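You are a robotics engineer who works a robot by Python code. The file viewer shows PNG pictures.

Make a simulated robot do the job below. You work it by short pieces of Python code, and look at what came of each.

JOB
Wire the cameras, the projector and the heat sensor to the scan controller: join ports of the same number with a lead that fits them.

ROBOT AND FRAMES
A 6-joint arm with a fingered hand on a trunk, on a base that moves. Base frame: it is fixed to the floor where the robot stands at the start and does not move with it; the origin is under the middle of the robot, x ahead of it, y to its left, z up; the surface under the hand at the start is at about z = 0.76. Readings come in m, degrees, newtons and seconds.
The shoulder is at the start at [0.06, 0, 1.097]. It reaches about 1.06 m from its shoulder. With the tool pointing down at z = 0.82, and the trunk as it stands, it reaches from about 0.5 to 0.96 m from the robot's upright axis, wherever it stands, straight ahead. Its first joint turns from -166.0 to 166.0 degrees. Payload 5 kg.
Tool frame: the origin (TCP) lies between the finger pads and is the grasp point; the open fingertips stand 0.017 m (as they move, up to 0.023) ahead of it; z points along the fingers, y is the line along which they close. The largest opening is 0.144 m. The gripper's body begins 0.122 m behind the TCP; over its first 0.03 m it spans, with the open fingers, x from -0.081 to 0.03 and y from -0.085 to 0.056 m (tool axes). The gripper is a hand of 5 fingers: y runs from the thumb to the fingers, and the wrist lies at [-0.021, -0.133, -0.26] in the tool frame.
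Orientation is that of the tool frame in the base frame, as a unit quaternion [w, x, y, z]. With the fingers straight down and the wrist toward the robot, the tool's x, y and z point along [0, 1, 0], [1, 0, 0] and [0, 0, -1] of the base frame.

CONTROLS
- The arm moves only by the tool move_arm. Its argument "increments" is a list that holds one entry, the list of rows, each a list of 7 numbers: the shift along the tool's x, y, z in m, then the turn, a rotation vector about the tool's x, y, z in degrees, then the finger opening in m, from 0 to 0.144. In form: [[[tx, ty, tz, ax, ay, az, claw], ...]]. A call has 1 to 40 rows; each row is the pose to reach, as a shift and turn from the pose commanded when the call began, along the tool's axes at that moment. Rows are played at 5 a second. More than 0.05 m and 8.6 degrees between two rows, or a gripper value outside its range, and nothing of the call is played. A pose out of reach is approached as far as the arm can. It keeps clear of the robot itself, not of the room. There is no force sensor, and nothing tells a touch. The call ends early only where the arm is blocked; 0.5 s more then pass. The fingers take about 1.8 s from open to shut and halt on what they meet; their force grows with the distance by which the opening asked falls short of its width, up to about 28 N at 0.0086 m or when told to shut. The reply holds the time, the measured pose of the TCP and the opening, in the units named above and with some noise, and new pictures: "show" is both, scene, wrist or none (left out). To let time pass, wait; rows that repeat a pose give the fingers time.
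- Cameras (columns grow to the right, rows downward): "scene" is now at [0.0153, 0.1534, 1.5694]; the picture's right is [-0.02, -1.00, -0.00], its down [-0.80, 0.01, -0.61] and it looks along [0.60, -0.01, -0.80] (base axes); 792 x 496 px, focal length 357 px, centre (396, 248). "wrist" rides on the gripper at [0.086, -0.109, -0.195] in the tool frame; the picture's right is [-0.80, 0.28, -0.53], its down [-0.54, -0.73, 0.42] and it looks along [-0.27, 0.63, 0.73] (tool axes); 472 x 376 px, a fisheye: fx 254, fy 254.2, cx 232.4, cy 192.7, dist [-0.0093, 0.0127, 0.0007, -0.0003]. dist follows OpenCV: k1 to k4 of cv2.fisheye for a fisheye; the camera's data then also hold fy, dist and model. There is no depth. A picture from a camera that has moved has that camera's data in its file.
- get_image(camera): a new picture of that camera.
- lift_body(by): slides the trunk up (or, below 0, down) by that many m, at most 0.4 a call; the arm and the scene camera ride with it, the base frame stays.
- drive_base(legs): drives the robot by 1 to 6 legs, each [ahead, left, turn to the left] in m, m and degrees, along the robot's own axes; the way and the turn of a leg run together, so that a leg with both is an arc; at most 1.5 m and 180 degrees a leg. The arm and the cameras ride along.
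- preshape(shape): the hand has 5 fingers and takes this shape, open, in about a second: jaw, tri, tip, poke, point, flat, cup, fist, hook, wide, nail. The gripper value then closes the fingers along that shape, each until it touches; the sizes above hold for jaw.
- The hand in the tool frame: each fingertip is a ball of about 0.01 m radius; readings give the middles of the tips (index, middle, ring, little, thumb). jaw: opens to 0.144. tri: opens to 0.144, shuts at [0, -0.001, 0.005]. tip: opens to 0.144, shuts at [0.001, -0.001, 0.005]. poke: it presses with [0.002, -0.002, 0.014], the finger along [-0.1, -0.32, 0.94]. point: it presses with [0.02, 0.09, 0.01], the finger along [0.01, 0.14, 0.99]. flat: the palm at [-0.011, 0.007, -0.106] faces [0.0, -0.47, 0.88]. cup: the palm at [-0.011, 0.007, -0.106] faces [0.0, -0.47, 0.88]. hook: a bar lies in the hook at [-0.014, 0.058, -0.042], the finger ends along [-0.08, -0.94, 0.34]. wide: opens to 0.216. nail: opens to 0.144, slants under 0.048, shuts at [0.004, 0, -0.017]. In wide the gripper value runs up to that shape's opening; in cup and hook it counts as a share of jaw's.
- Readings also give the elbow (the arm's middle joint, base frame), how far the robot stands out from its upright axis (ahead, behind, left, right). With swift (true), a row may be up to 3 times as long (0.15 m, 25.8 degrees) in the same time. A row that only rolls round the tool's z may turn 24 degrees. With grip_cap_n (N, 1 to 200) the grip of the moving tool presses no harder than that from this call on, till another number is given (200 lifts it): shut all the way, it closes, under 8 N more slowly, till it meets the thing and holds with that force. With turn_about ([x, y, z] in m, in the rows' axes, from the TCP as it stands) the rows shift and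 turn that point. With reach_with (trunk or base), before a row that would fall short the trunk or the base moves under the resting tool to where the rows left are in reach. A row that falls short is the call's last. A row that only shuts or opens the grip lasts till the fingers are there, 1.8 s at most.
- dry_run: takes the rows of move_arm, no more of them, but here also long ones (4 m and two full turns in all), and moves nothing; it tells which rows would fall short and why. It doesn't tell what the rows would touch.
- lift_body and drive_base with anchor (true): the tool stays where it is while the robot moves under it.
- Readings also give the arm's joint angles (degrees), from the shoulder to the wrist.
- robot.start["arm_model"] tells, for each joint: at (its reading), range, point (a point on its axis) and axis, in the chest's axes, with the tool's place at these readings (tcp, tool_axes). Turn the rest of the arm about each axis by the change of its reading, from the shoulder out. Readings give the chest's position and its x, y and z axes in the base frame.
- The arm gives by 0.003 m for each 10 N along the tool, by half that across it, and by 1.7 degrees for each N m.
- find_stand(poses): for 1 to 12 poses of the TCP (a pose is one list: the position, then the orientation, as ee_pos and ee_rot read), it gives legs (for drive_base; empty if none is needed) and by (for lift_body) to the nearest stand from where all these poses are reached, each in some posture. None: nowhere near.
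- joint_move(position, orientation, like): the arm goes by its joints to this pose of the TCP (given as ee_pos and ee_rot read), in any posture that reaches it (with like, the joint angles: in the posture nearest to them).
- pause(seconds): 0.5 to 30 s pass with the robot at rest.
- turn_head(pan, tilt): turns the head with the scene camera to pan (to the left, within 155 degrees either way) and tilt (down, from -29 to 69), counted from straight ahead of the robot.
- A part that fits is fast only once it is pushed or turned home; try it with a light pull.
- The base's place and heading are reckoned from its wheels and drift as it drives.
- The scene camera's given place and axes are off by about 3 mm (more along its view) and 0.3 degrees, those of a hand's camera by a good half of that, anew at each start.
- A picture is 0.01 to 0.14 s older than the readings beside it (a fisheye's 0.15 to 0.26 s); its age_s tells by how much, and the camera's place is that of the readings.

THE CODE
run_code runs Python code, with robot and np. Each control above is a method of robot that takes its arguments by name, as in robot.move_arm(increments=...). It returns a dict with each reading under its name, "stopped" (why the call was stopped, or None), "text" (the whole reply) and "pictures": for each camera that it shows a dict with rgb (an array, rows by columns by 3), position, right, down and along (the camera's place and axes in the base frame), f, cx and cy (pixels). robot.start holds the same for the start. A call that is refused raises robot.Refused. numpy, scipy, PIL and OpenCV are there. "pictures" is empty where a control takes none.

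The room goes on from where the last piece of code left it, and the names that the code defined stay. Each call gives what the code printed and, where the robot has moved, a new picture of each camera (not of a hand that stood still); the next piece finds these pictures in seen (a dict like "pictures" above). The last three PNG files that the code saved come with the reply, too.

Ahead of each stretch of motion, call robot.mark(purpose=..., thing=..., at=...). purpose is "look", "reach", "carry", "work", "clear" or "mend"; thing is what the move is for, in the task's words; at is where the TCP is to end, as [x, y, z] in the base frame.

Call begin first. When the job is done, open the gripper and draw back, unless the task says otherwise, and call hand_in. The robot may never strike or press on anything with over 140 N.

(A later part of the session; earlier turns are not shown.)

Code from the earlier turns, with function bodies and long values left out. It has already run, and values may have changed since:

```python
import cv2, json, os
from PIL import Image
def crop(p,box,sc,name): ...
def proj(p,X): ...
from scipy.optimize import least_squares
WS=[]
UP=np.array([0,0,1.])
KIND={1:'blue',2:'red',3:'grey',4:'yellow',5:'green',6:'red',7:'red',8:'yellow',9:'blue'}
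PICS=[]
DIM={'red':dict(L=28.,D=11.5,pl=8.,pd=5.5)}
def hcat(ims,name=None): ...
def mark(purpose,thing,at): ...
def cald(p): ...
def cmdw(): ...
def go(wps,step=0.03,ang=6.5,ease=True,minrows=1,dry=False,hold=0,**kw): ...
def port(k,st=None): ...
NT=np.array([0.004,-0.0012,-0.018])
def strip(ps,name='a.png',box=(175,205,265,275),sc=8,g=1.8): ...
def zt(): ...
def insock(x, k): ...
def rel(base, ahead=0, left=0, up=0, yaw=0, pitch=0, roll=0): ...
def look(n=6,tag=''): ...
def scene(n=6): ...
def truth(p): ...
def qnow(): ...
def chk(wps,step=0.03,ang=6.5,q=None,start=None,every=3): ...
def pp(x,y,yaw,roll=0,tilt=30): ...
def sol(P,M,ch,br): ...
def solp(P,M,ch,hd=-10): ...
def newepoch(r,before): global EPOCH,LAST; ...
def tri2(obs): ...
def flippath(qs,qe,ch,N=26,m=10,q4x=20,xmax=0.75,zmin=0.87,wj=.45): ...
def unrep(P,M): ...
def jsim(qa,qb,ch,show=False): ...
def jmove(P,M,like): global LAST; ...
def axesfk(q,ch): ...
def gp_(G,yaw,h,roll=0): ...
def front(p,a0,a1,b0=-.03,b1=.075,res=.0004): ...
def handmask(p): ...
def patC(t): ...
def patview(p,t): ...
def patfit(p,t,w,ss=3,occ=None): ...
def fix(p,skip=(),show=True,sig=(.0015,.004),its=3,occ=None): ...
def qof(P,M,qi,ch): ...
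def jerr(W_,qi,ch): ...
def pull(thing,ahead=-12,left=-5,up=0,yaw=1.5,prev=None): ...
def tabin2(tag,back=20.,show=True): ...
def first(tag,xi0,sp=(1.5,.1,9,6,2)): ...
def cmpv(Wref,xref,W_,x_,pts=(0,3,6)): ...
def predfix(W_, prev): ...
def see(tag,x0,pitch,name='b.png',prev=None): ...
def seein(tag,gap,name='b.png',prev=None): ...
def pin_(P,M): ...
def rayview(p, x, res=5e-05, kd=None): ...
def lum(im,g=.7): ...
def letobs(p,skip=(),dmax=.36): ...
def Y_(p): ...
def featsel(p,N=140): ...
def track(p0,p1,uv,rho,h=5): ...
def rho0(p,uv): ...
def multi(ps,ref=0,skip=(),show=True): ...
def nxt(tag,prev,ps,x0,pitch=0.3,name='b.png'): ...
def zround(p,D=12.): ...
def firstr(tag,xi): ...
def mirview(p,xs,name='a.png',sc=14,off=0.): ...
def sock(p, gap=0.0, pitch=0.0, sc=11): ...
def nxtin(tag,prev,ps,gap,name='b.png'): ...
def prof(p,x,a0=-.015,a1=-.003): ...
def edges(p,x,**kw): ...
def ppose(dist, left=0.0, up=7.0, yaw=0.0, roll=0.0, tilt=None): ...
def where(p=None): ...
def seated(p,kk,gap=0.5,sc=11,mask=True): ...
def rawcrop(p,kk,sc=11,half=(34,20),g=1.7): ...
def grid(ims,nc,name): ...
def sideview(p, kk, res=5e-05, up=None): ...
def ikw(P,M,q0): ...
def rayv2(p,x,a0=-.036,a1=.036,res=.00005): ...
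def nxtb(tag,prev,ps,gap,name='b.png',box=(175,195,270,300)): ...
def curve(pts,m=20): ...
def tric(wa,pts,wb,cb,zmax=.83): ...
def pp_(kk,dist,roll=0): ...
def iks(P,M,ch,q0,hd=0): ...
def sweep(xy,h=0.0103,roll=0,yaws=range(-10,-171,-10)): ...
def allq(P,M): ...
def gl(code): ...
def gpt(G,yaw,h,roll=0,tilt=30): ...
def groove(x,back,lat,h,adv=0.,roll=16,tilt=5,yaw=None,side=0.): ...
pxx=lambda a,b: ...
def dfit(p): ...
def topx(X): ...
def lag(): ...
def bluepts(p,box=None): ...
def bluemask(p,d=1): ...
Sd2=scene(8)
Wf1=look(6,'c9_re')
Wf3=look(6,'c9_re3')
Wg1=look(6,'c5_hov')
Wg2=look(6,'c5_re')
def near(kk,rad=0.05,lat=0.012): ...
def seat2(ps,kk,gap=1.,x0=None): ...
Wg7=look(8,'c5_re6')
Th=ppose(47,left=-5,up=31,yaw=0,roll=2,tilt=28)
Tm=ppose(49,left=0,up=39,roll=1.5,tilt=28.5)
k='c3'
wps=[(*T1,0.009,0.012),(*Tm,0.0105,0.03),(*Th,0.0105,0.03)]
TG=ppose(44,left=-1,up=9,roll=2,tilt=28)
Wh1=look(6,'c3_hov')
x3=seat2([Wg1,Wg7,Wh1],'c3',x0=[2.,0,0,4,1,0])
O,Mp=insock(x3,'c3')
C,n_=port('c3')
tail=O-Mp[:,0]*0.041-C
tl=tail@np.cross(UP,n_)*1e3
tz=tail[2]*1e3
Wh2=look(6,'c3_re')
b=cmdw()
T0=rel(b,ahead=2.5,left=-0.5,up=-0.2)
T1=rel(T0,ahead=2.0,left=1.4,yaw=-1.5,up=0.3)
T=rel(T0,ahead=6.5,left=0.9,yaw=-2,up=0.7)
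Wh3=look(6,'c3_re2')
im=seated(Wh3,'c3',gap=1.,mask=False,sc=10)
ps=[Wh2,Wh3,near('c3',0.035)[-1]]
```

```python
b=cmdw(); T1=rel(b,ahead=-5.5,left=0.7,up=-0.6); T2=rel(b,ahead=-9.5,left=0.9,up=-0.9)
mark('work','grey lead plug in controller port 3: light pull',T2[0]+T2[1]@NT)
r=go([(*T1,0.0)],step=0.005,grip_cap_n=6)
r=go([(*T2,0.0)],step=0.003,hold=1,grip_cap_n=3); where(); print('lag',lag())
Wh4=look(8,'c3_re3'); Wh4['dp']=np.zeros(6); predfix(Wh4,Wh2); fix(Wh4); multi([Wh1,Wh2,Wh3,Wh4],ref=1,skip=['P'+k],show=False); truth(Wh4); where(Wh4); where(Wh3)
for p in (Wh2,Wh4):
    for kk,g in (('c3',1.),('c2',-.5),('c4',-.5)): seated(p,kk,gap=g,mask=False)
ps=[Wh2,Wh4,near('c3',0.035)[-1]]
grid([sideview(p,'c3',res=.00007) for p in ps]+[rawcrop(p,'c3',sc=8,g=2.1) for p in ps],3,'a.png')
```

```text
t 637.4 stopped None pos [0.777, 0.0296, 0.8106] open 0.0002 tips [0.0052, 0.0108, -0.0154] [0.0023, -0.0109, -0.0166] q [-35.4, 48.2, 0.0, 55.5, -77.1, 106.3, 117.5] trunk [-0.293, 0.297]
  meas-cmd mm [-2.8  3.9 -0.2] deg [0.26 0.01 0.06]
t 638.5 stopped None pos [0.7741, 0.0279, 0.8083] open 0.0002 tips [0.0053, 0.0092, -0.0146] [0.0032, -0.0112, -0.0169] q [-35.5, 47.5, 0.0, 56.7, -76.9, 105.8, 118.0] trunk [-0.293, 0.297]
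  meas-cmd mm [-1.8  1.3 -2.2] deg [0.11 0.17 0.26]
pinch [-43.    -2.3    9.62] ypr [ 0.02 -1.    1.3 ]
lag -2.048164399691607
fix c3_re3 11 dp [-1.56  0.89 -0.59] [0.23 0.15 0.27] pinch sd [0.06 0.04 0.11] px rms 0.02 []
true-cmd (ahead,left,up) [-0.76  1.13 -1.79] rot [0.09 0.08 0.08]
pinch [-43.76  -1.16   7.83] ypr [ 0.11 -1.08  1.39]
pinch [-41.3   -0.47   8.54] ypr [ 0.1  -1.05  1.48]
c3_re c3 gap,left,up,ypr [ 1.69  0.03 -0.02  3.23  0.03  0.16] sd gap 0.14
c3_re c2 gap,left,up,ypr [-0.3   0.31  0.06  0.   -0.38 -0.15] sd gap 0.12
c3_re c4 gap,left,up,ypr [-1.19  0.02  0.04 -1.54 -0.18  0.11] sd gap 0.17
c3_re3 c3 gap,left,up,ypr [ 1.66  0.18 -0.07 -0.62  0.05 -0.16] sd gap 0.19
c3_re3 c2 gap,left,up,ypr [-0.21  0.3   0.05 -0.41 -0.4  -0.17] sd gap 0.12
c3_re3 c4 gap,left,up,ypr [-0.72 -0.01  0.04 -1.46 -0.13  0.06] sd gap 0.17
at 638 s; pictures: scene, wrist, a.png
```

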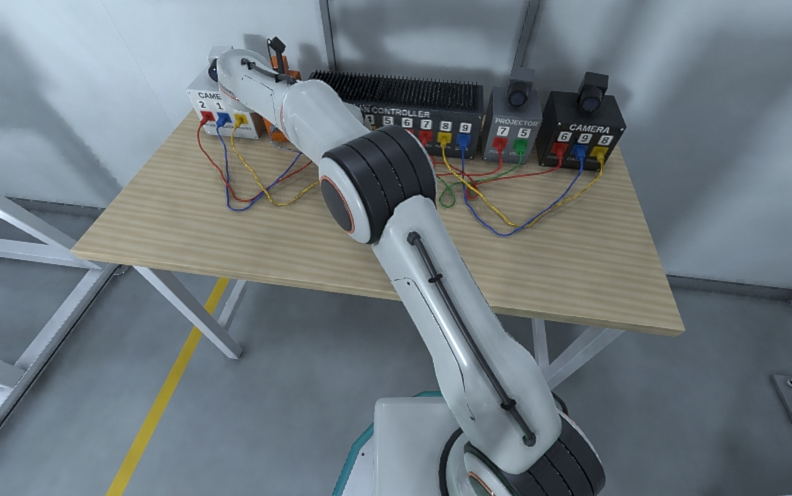

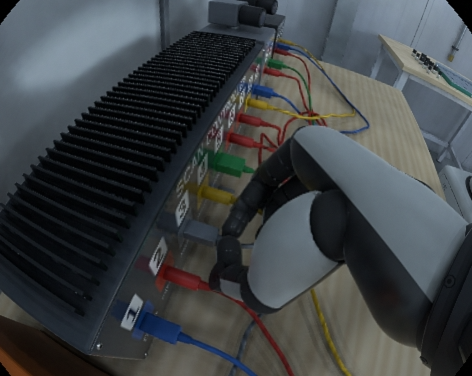

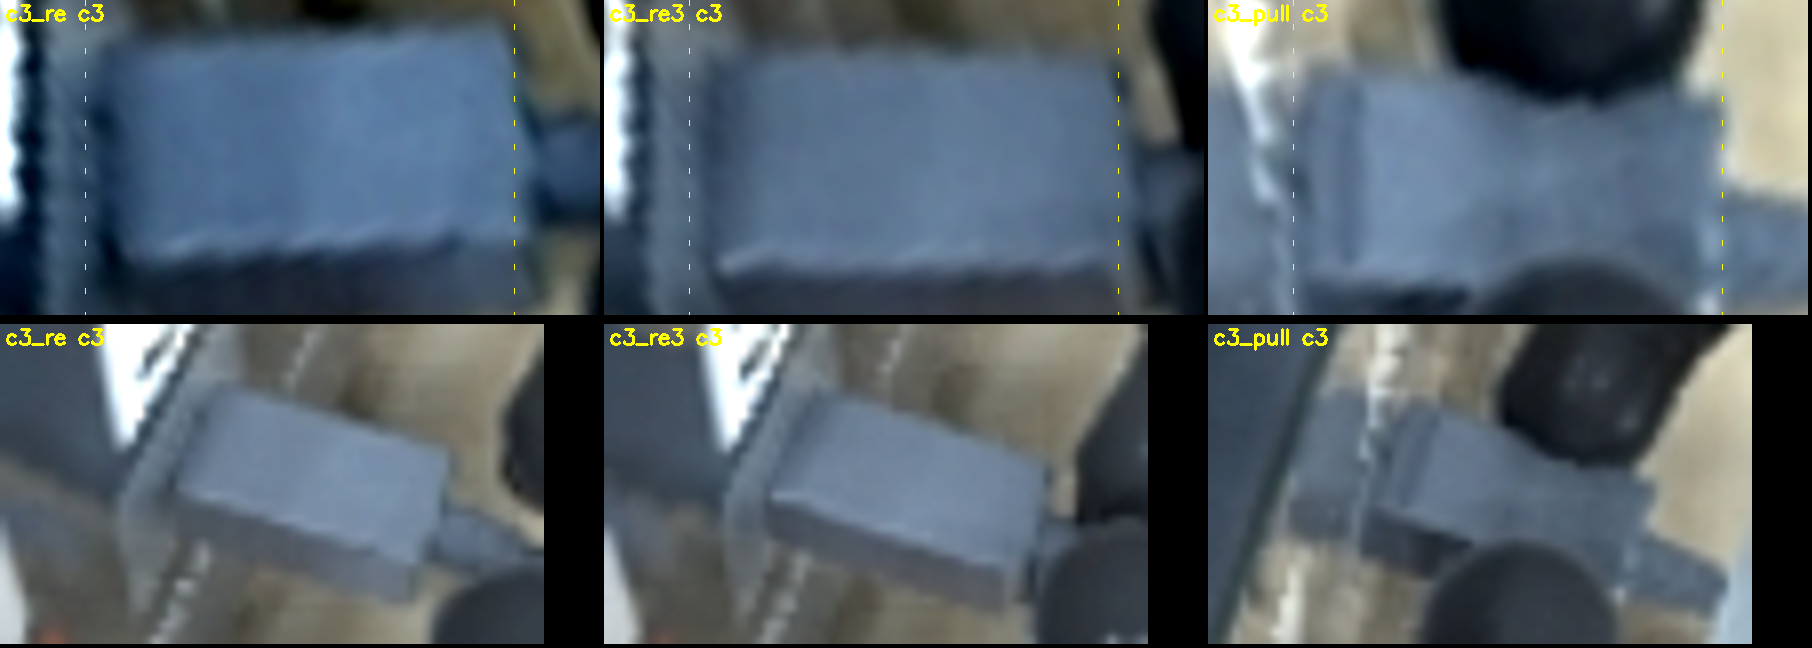

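```python
def prof(p,kk,lat=(-.006,-.004)):
    w=cald(p); C,n_=port(kk); l=np.cross(UP,n_); d=DIM[KIND[int(kk[1])]]; h=d['H']/2e3
    xs_=np.arange(-.006,.036,.0001); A,B=np.meshgrid(xs_,np.linspace(*lat,9)); X=C+UP*h-A[...,None]*n_+B[...,None]*l
    uv=proj(w,X).astype(np.float32); im=cv2.remap(w['rgb'].astype(np.float32),uv[...,0],uv[...,1],cv2.INTER_CUBIC).mean(0); return xs_*1e3,im
cases=[(Wf1,'c9','proud'),(Wf3,'c9','flush'),(Wg2,'c5','proud'),(Wg7,'c5','flush'),(Wh2,'c3','before'),(Wh4,'c3','after'),(Wh3,'c3','pressed')]
W_,H_=1700,150; can=np.full((H_*len(cases),W_,3),30,np.uint8)
for i,(p,kk,nm) in enumerate(cases):
    for lat,th in (((-.006,-.003),1),((.003,.006),2)):
        xs_,im=prof(p,kk,lat)
        for c,col in enumerate(((255,80,80),(80,255,80),(120,120,255))):
            pts=np.c_[(xs_+6)*40,(i+1)*H_-im[:,c]*H_/150].astype(np.int32); cv2.polylines(can,[pts],False,col,th,cv2.LINE_AA)
    cv2.putText(can,kk+' '+nm,(700,i*H_+20),0,.6,(255,255,0),1)
for x_ in (0,1,2,3,28,29,30,31,32): cv2.line(can,((x_+6)*40,0),((x_+6)*40,can.shape[0]),(120,120,120),1); cv2.putText(can,str(x_),((x_+6)*40+2,12),0,.45,(255,255,255),1)
Image.fromarray(can).save('a.png')
for p in WS:
    if p['tag'].startswith('d3') and p['tag'] in ('d3_home','d3_press','d3_pull','d3_up'): seated(p,'d3',gap=1.,mask=False)
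print([p['tag'] for p in near('d3',0.12,0.11)])
```

```text
d3_home d3 gap,left,up,ypr [-0.17 -0.02  0.01 -3.46  0.04  0.17] sd gap 0.17
d3_pull d3 gap,left,up,ypr [ 1.67 -0.37  0.08 -1.86  0.07  0.59] sd gap 0.14
['drv2', 'tens', 'gyb_down2', 'gyb_find', 'd3_16', 'd3_3', 'd3_in', 'd3_in2', 'd3_in3', 'd3_home', 'd3_pull', 'g1_pre', 'g1_shut', 'Wn6', 'Wn7', 'Wp2', 'Ws1', 'Ws2', 'Ws3', 'Ws4', 'Ws5', 'Ws6', 'Ws7', 'Ws8', 'Ws9', 'Ws10', 'Ws11', 'Wu1', 'Wu2', 'Wu3', 'Wu4', 'Wu5', 'Wu6', 'Wu7']
at 638 s; pictures: a.png
```

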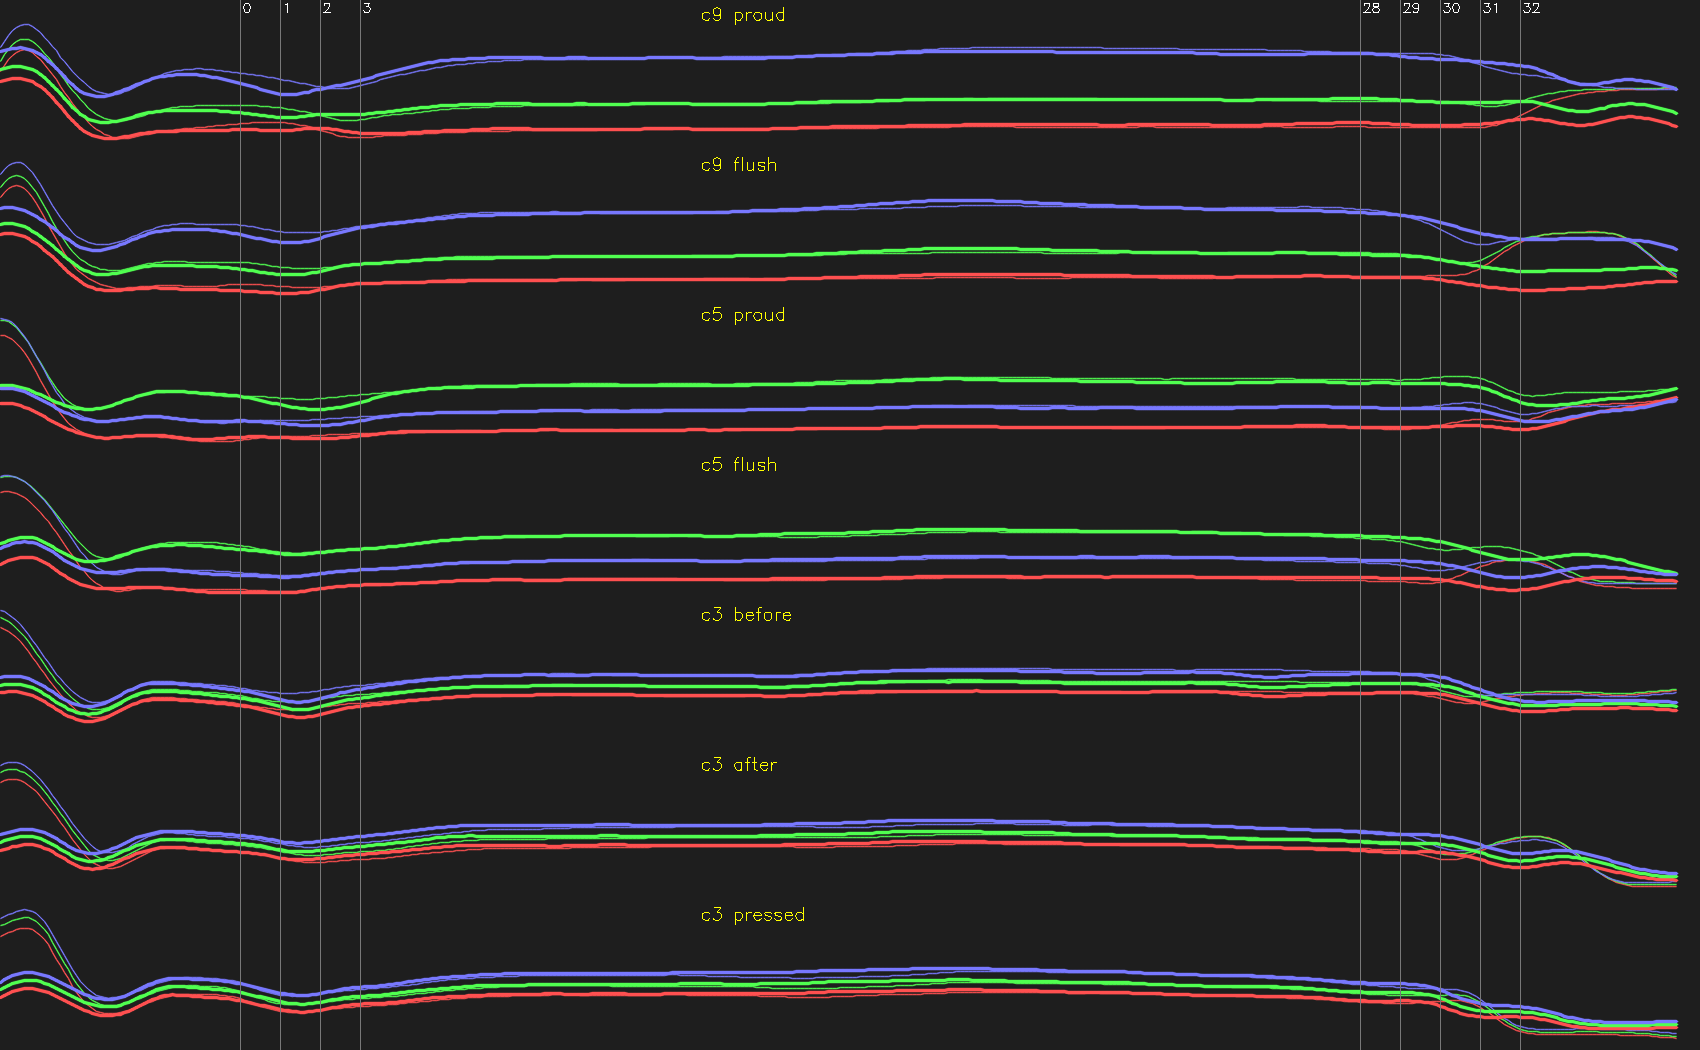

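```python
SS={nm:v for nm,v in list(globals().items()) if isinstance(v,dict) and 'rgb' in v and getattr(v['rgb'],'shape',None)==(496,792,3)}
for nm,v in SS.items():
    if v.get('ep') in (3,4): print(nm,v.get('ep'),np.round(v['position'],3),np.round(v['along'],3))
for kk in ('c1','d3','d4','d1','d2'): print(kk,port(kk)[0].round(3))
for t in ('Wu1','Wu7','Wv1','Wv6','Ws11'):
    p=[q_ for q_ in WS if q_['tag']==t][-1]
    for kk in ('d3','d4','d1','d2'):
        u=proj(cald(p),port(kk)[0])
        if 20<u[0]<450 and 20<u[1]<356:
            try: seated(p,kk,gap={'d3':1.3,'d1':.3}.get(kk,-.5),mask=False)
            except Exception as e: print(t,kk,e)
```

```text
S 4 [ 0.039 -0.061  1.357] [ 0.605 -0.019 -0.796]
Sc 3 [0.143 0.53  1.352] [ 0.599 -0.01  -0.801]
S9 3 [0.145 0.544 1.356] [ 0.604 -0.012 -0.797]
S10 3 [0.145 0.542 1.356] [ 0.605 -0.012 -0.796]
S11 3 [0.145 0.542 1.356] [ 0.604 -0.011 -0.797]
S12 3 [0.145 0.541 1.356] [ 0.605 -0.011 -0.796]
S13 3 [0.145 0.541 1.357] [ 0.605 -0.01  -0.796]
S14 3 [0.146 0.544 1.356] [ 0.604 -0.012 -0.797]
S15 3 [0.145 0.544 1.356] [ 0.605 -0.013 -0.796]
s_ 4 [ 0.04  -0.061  1.352] [ 0.599 -0.016 -0.801]
Sy0 4 [ 0.039 -0.06   1.356] [ 0.604 -0.02  -0.796]
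Sy1 4 [ 0.039 -0.061  1.356] [ 0.604 -0.019 -0.796]
Sc1 4 [ 0.039 -0.06   1.356] [ 0.604 -0.019 -0.796]
Sa0 4 [ 0.039 -0.061  1.356] [ 0.604 -0.019 -0.796]
Sa1 4 [ 0.039 -0.061  1.356] [ 0.605 -0.019 -0.796]
Sd1 4 [ 0.039 -0.062  1.357] [ 0.604 -0.019 -0.796]
Sd2 4 [ 0.039 -0.062  1.357] [ 0.604 -0.019 -0.796]
c1 [0.828 0.122 0.819]
d3 [0.845 0.221 0.819]
d4 [0.862 0.315 0.819]
d1 [0.869 0.359 0.819]
d2 [0.877 0.403 0.819]
Wu1 d3 gap,left,up,ypr [ 1.21 -0.04  0.06  3.5   0.14  0.02] sd gap 0.14
Wu1 d4 gap,left,up,ypr [ 7.07  0.89 -0.03 -5.73  0.03  0.03] sd gap 0.10
Wu1 d1 gap,left,up,ypr [2.12 0.01 0.15 3.31 0.48 0.75] sd gap 0.06
Wu1 d2 gap,left,up,ypr [ 0.32  0.02  2.7   0.98 -2.24  0.18] sd gap 0.18
Wu7 d3 gap,left,up,ypr [ 1.63 -0.06  0.04  3.35 -0.    0.45] sd gap 0.19
Wu7 d4 gap,left,up,ypr [-1.   -0.11  0.03 -1.   -0.02 -0.06] sd gap 0.20
Wu7 d1 gap,left,up,ypr [ 4.28  0.05  0.02  2.62 -0.08  2.29] sd gap 0.27
Wu7 d2 gap,left,up,ypr [-0.49 -0.    0.4   0.95 -0.55 -0.16] sd gap 0.11
Wv1 d3 gap,left,up,ypr [ 0.61 -0.18  0.51  3.48 -0.11 -0.33] sd gap 0.19
Wv1 d4 gap,left,up,ypr [-0.99 -0.02  0.05 -0.38 -0.1   0.12] sd gap 0.17
Wv1 d1 gap,left,up,ypr [ 1.97 -0.33  0.04  2.51  0.08 -1.98] sd gap 0.07
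Wv1 d2 gap,left,up,ypr [-0.33  0.02  0.71  0.05 -0.96 -0.14] sd gap 0.13
Wv6 d3 gap,left,up,ypr [ 1.23 -0.13  0.69  3.75 -0.18 -0.4 ] sd gap 0.18
Wv6 d4 gap,left,up,ypr [-0.89 -0.61  0.33  1.46 -0.12  0.04] sd gap 0.16
Wv6 d1 gap,left,up,ypr [ 0.51 -0.13 -0.02 -1.74  0.08 -2.62] sd gap 0.06
Wv6 d2 gap,left,up,ypr [-0.18  0.15  1.26 -0.99 -4.05 -0.41] sd gap 0.17
Ws11 d3 gap,left,up,ypr [ 1.59  0.15  0.07  0.32 -0.37  2.93] sd gap 0.10
at 638 s; pictures: none, as the robot has not moved
```

```python
lists={nm:v for nm,v in list(globals().items()) if isinstance(v,(list,tuple)) and len(v)>0 and isinstance(v[0],dict) and 'rgb' in v[0] and v[0]['rgb'].shape==(496,792,3)}
print({nm:len(v) for nm,v in lists.items()})
print([(nm,v.get('ep'),np.round(v['position'],2).tolist()) for nm,v in SS.items() if abs(v['position'][1]+0.06)<0.02])
ims=[]
for nm in ('s_','S','Sy0','Sd2'):
    im=np.array(Image.fromarray(np.clip(SS[nm]['rgb'],0,255).astype(np.uint8)).crop((180,80,480,230)).resize((900,450),Image.BICUBIC)); cv2.putText(im,nm,(5,20),0,.7,(255,255,0),2); ims.append(im)
grid(ims,2,'a.png')
```

```text
{'PICS': 64}
[('S', 4, [0.04, -0.06, 1.36]), ('s_', 4, [0.04, -0.06, 1.35]), ('Sy0', 4, [0.04, -0.06, 1.36]), ('Sy1', 4, [0.04, -0.06, 1.36]), ('Sc1', 4, [0.04, -0.06, 1.36]), ('Sa0', 4, [0.04, -0.06, 1.36]), ('Sa1', 4, [0.04, -0.06, 1.36]), ('Sd1', 4, [0.04, -0.06, 1.36]), ('Sd2', 4, [0.04, -0.06, 1.36])]
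at 638 s; pictures: a.png
```

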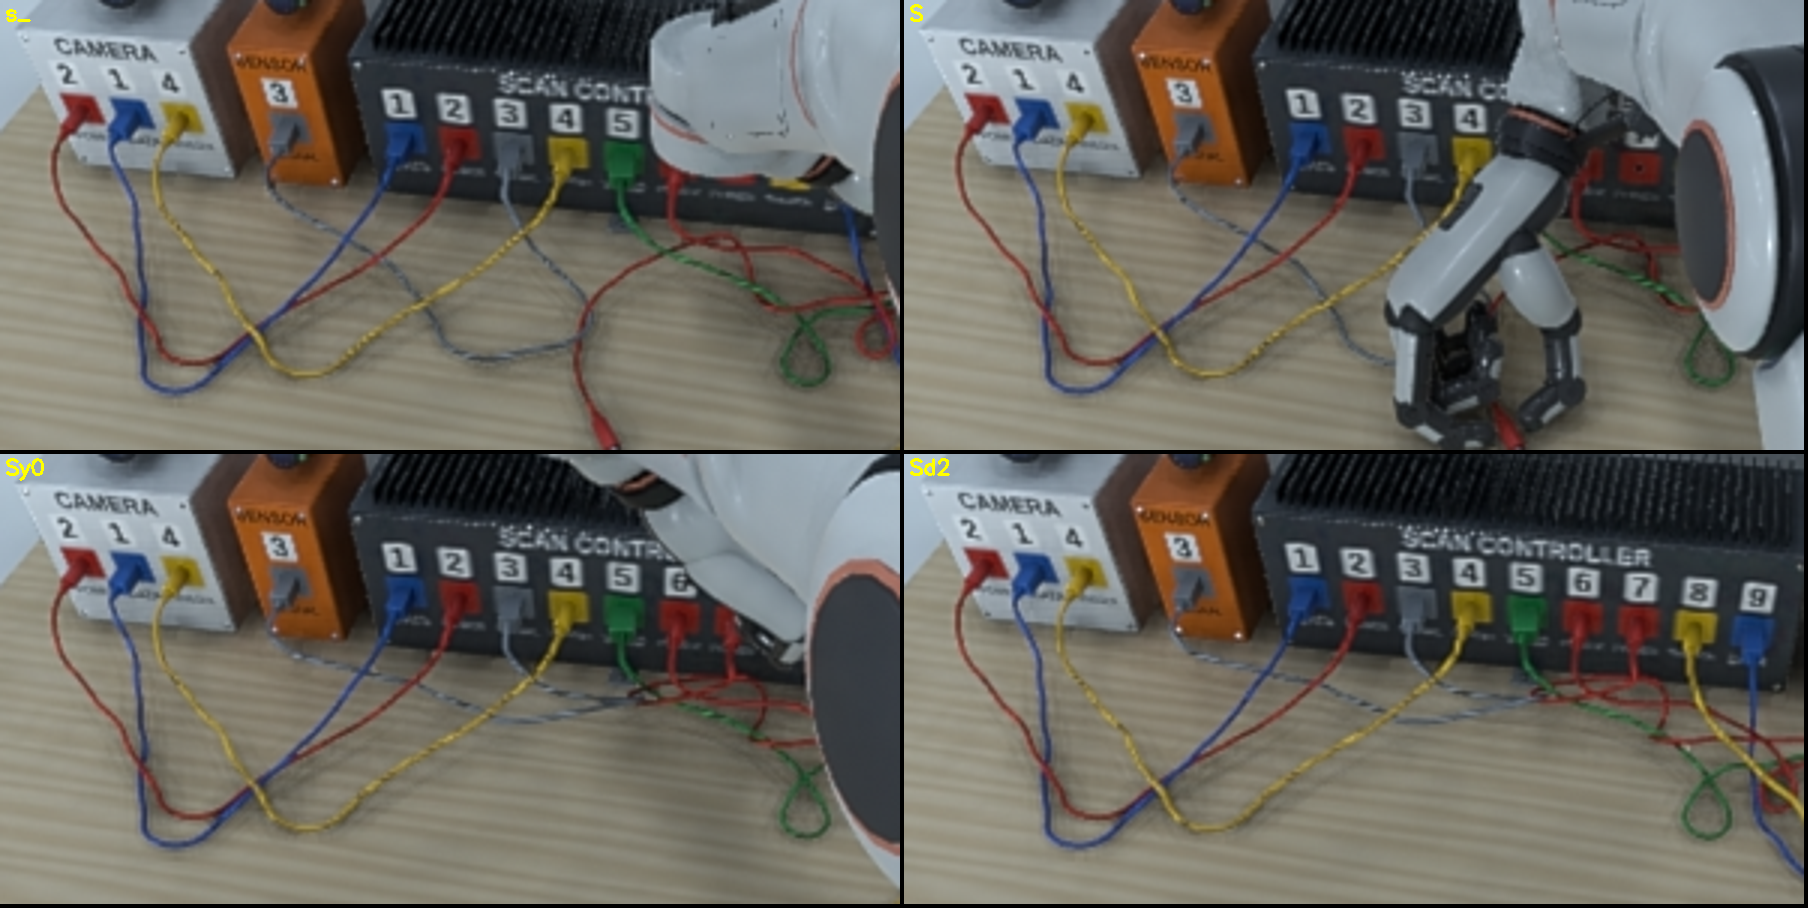

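```python
def patchshift(A,B,box,mask=None,init=(0,0)):
    from scipy.ndimage import map_coordinates,gaussian_filter
    a=gaussian_filter(A['rgb'].astype(float),(.7,.7,0)); b=gaussian_filter(B['rgb'].astype(float),(.7,.7,0))
    V,U=np.mgrid[box[1]:box[3],box[0]:box[2]]; m=np.ones(U.shape,bool) if mask is None else mask(U,V); U,V=U[m],V[m]
    def f(x):
        o=[]
        for c in range(3):
            s=map_coordinates(b[...,c],[V+x[1],U+x[0]],order=3,mode='nearest'); t=a[V,U,c]; G=np.c_[s,np.ones_like(s)]; o.append(G@np.linalg.lstsq(G,t,rcond=None)[0]-t)
        return np.concatenate(o)
    r_=least_squares(f,np.array(init,float)+.01,diff_step=None); return r_.x,np.sqrt(np.mean(r_.fun**2))
A=SS['S']; wA=cald(A)
ims=[]
for kk in ('d3','d4','d1','d2'):
    C,n_=port(kk); ur=proj(wA,C-n_*0.026); ul=proj(wA,C+UP*0.028); sens=proj(wA,C-n_*0.027)-ur
    for nm in ('s_','Sy0','Sd1','Sd2'):
        B=SS[nm]
        s0,e0=patchshift(A,B,(int(ul[0])-7,int(ul[1])-12,int(ul[0])+8,int(ul[1])+5))
        s1,e1=patchshift(A,B,(int(ur[0])-5,int(ur[1])-3,int(ur[0])+6,int(ur[1])+5),init=s0)
        print(kk,nm,'label',s0.round(2),'plug-label px',(s1-s0).round(2),'px/mm out',sens.round(2),'rms %.1f %.1f'%(e0,e1))
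for nm in ('S','Sd2'):
    C,n_=port('d3'); u=proj(wA,C).astype(int); im=np.array(Image.fromarray(np.clip(SS[nm]['rgb']*1.3,0,255).astype(np.uint8)).crop((u[0]-18,u[1]-22,u[0]+18,u[1]+22)).resize((720,880),Image.BICUBIC)); ims.append(im)
grid(ims,2,'a.png')
```

```text
d3 s_ label [-0.17 -0.04] plug-label px [-0.14 -0.04] px/mm out [-0.14  0.24] rms 3.1 3.0
d3 Sy0 label [-0.06 -0.07] plug-label px [ 0.01 -0.08] px/mm out [-0.14  0.24] rms 2.0 1.8
d3 Sd1 label [-0.37  0.17] plug-label px [ 0.03 -0.12] px/mm out [-0.14  0.24] rms 5.1 4.7
d3 Sd2 label [-0.33  0.13] plug-label px [ 0.01 -0.1 ] px/mm out [-0.14  0.24] rms 4.2 4.8
d4 s_ label [-0.28 -0.02] plug-label px [ 0.11 -0.  ] px/mm out [-0.16  0.23] rms 2.1 3.0
d4 Sy0 label [-0.15 -0.07] plug-label px [0.02 0.04] px/mm out [-0.16  0.23] rms 1.5 4.1
d4 Sd1 label [-0.43  0.17] plug-label px [0.14 0.  ] px/mm out [-0.16  0.23] rms 2.3 3.5
d4 Sd2 label [-0.4   0.16] plug-label px [0.13 0.04] px/mm out [-0.16  0.23] rms 2.1 3.4
d1 s_ label [-0.24 -0.03] plug-label px [-0.06  0.06] px/mm out [-0.17  0.23] rms 2.0 2.8
d1 Sy0 label [-0.11 -0.07] plug-label px [-0.01  0.09] px/mm out [-0.17  0.23] rms 1.4 2.0
d1 Sd1 label [-0.37  0.15] plug-label px [-0.    0.03] px/mm out [-0.17  0.23] rms 3.4 3.0
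d1 Sd2 label [-0.35  0.13] plug-label px [-0.02  0.11] px/mm out [-0.17  0.23] rms 3.2 3.2
d2 s_ label [-0.26 -0.03] plug-label px [-0.    0.11] px/mm out [-0.18  0.23] rms 1.7 2.7
d2 Sy0 label [-0.12 -0.05] plug-label px [-0.02  0.08] px/mm out [-0.18  0.23] rms 1.3 3.3
d2 Sd1 label [-0.37  0.15] plug-label px [0.02 0.15] px/mm out [-0.18  0.23] rms 3.6 3.1
d2 Sd2 label [-0.34  0.14] plug-label px [0.02 0.21] px/mm out [-0.18  0.23] rms 3.5 3.4
at 638 s; pictures: a.png
```

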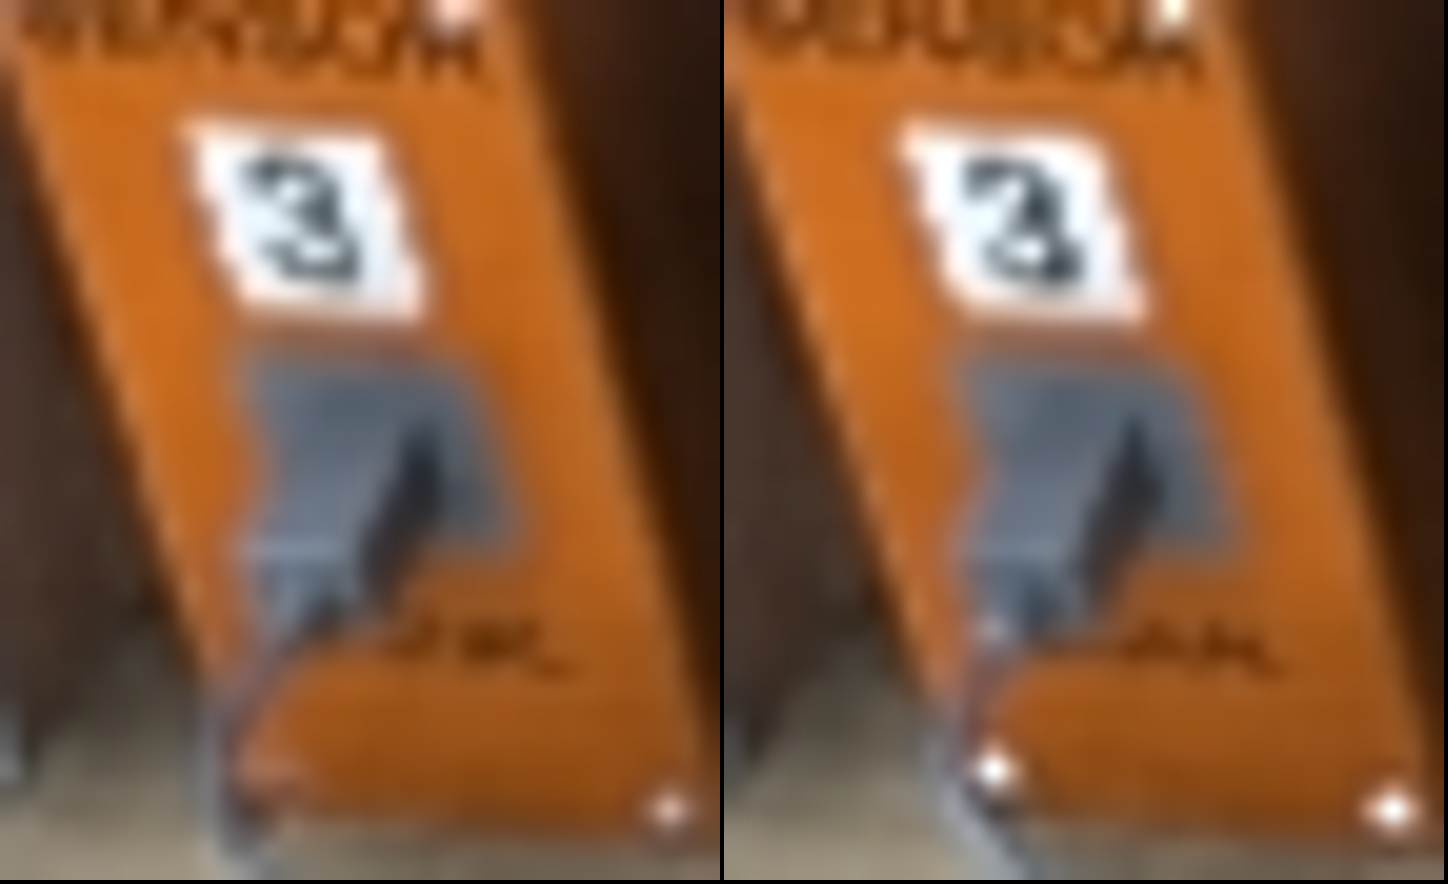

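```python
b=cmdw(); T1=rel(b,up=28); T2=rel(b,ahead=-25,up=58,left=-8)
mark('clear','grey lead plug in controller port 3',T2[0]+T2[1]@NT)
r=go([(*b,0.009)],grip_cap_n=200)
r=go([(*T1,0.009,0.012),(*T2,0.02,0.025)],hold=1); where()
Wz1=look(8,'final1'); Wz1['dp']=np.zeros(6); fix(Wz1); truth(Wz1)
grid([seated(Wz1,kk,gap=g,mask=False,sc=8) for kk,g in (('c9',.3),('c8',-.5),('c7',-.5),('c6',-.5),('c5',.3),('c4',-.5),('c3',1.5),('c2',-.5),('c1',.3))],3,'a.png')
crop(Wz1,(70,40,370,376),4.5,'b.png')
print([(i,p.get('ep'),np.round(p['position'],2).tolist()) for i,p in enumerate(PICS) if p['rgb'].shape[0]==496][-6:])
```

```text
t 639.6 stopped None pos [0.7739, 0.0283, 0.8085] open 0.0096 tips [0.004, 0.0145, -0.0161] [0.0027, -0.0157, -0.018] q [-35.5, 47.5, 0.0, 56.7, -76.9, 105.8, 118.1] trunk [-0.293, 0.297]
  meas-cmd mm [-2.   1.7 -2. ] deg [0.18 0.02 0.39]
t 641.4 stopped None pos [0.7486, 0.0271, 0.8678] open 0.0185 tips [0.004, 0.0198, -0.0166] [0.0034, -0.0211, -0.0185] q [-36.6, 41.0, 0.0, 59.3, -79.1, 110.7, 113.8] trunk [-0.293, 0.297]
  meas-cmd mm [-1.3  4.  -0.7] deg [0.18 0.02 0.39]
pinch [-68.   -10.3   67.62] ypr [ 0.02 -1.    1.3 ]
fix final1 11 dp [-0.55  0.52  1.07] [0.11 0.09 0.16] pinch sd [0.07 0.06 0.17] px rms 0.01 []
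true-cmd (ahead,left,up) [-0.66  2.74 -1.74] rot [ 0.05 -0.03  0.08]
final1 c9 gap,left,up,ypr [ 0.03 -0.01 -0.03 -2.76  0.16  0.31] sd gap 0.16
final1 c8 gap,left,up,ypr [ 0.28 -0.14  0.23  0.88 -0.03 -0.  ] sd gap 0.67
final1 c7 gap,left,up,ypr [-0.69 -0.07  0.09  0.18 -0.05  0.06] sd gap 1.11
final1 c6 gap,left,up,ypr [-0.59 -0.06  0.08 -2.09 -0.06 -0.06] sd gap 0.53
final1 c5 gap,left,up,ypr [ 0.32  0.13 -0.11 -0.87  0.1  -0.05] sd gap 0.11
final1 c4 gap,left,up,ypr [-0.88 -0.2   0.13  0.32 -0.11 -0.09] sd gap 0.18
final1 c3 gap,left,up,ypr [ 1.59  0.08 -0.02 -0.63  0.17 -0.11] sd gap 0.17
final1 c2 gap,left,up,ypr [-0.62  0.17  0.01 -0.06 -0.13  0.07] sd gap 0.17
final1 c1 gap,left,up,ypr [ 0.48  0.53  0.01 -0.27  0.26 -0.63] sd gap 0.09
[(0, 0, [0.02, 0.15, 1.57]), (33, 0, [0.02, 0.15, 1.57]), (61, 3, [0.15, 0.54, 1.36]), (62, 4, [0.04, -0.06, 1.36])]
at 641 s; pictures: scene, wrist, a.png, b.png
```

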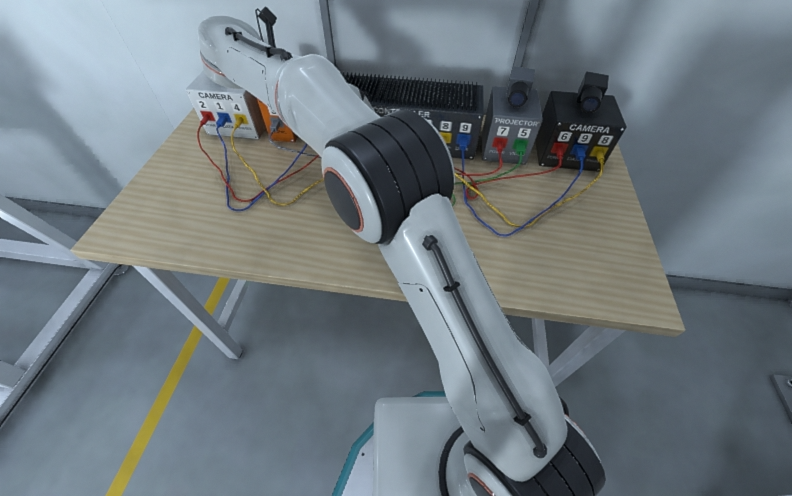

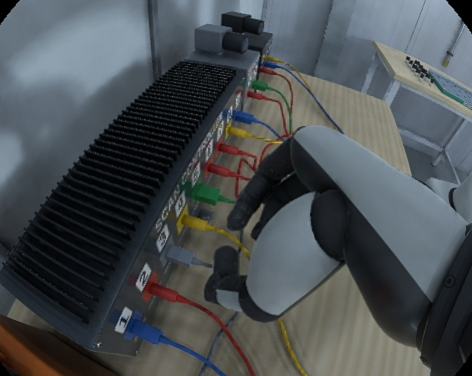

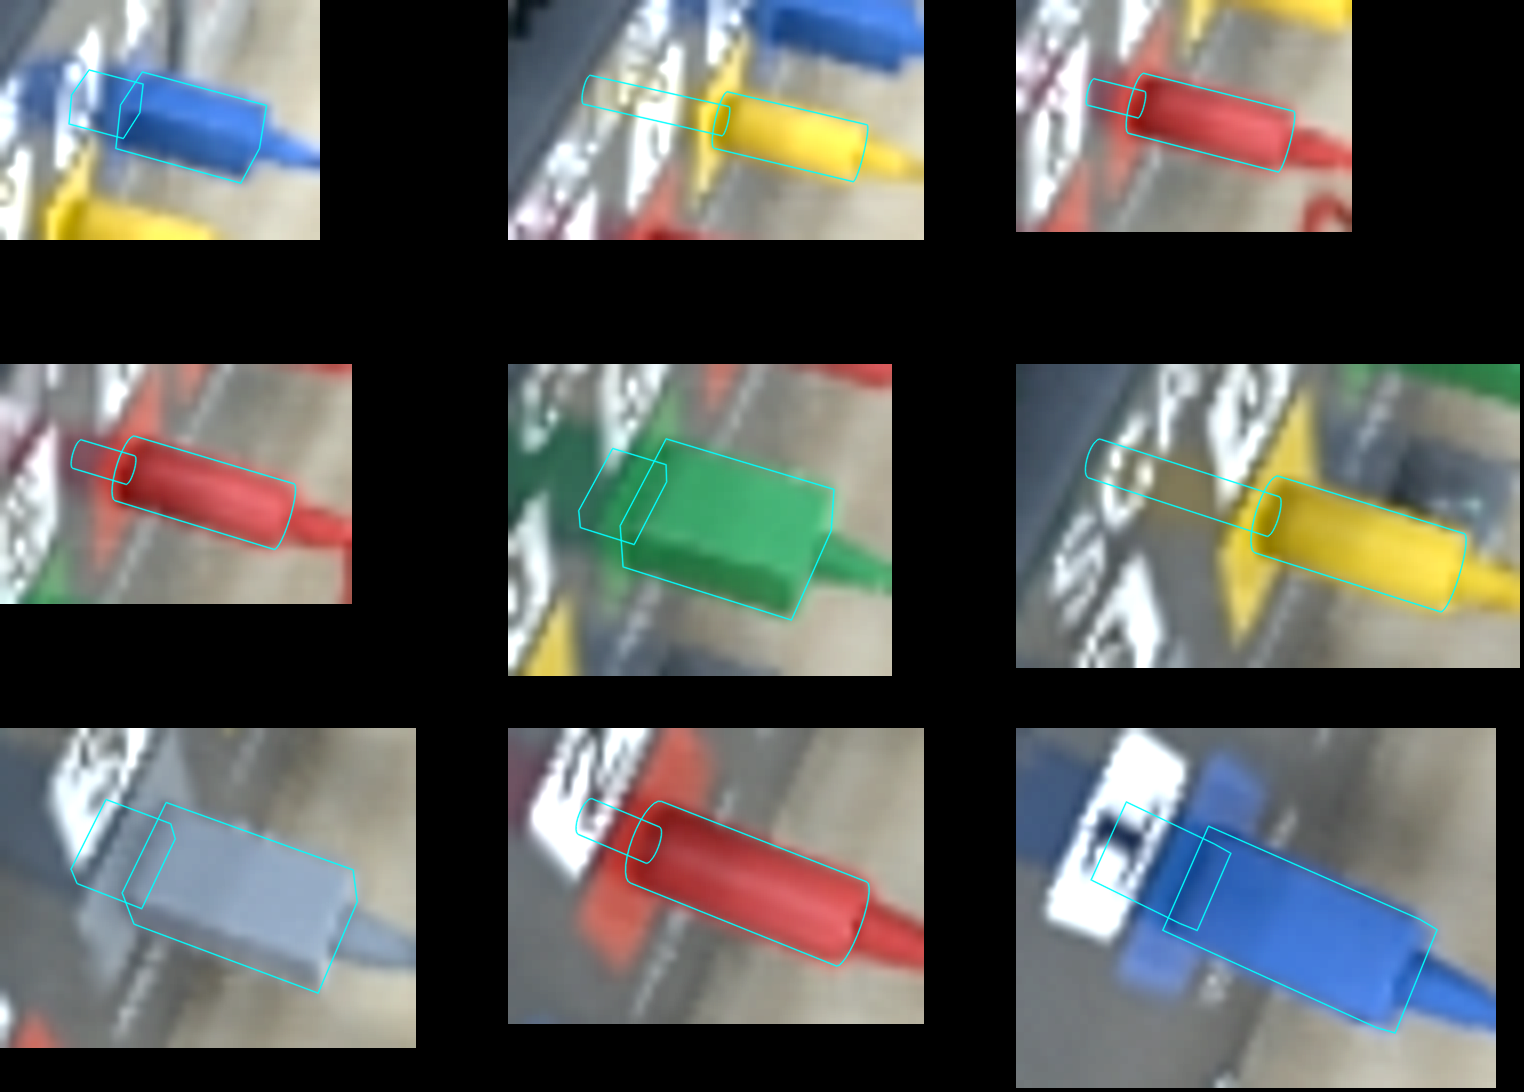

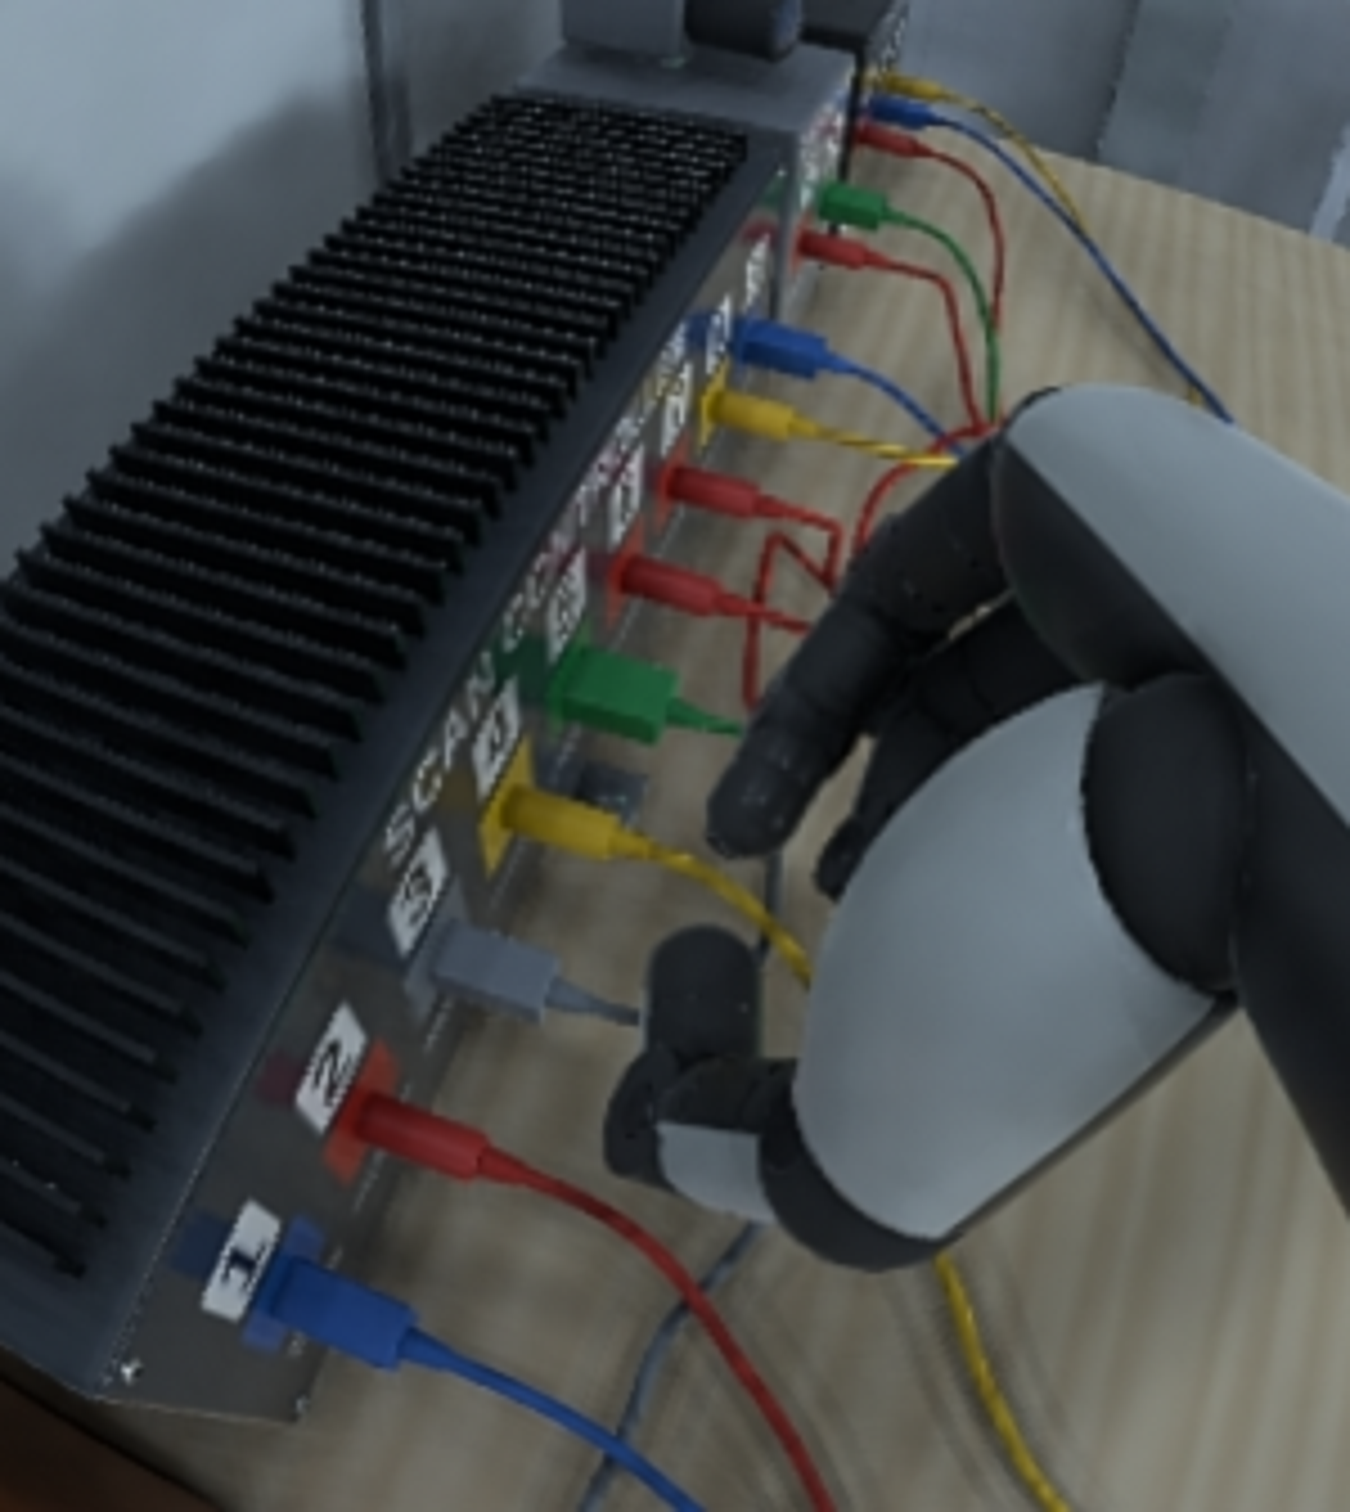

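```python
T=gpt((0.585,-0.11),-10,0.20,1.3,29)
wps=[(*T,0.07,0.04)]; chk(wps)
mark('clear','wired scan controller',T[0]+T[1]@NT)
r=go(wps)
Sz=scene(8); Wz2=look(8,'final2')
crop(Sd2,(370,125,600,245),8,'a.png')
crop(Wz2,(0,100,300,376),5,'b.png')
```

```text
0 [0.737 0.021 0.874] [-36.  38.   0.  64. -79. 109. 115.] 
3 [ 0.664 -0.045  0.908] [-35.  20.   0.  86. -76. 104. 120.] 
6 [ 0.597 -0.105  0.939] [-34.   4.   0. 101. -76. 103. 119.] 
7 [ 0.59  -0.112  0.942] [-33.   3.   0. 103. -76. 103. 119.] 
rows 8 max joint step 8.7
t 643.5 stopped None pos [0.5876, -0.1174, 0.9405] open 0.0668 tips [0.0004, 0.0446, 0.0038] [-0.0006, -0.0462, 0.0032] q [-33.7, 2.4, 0.0, 103.4, -76.1, 102.7, 119.3] trunk [-0.293, 0.297]
  meas-cmd mm [-3.   0.8 -1.6] deg [0.07 0.03 0.49]
at 643 s; pictures: scene, wrist, a.png, b.png
```

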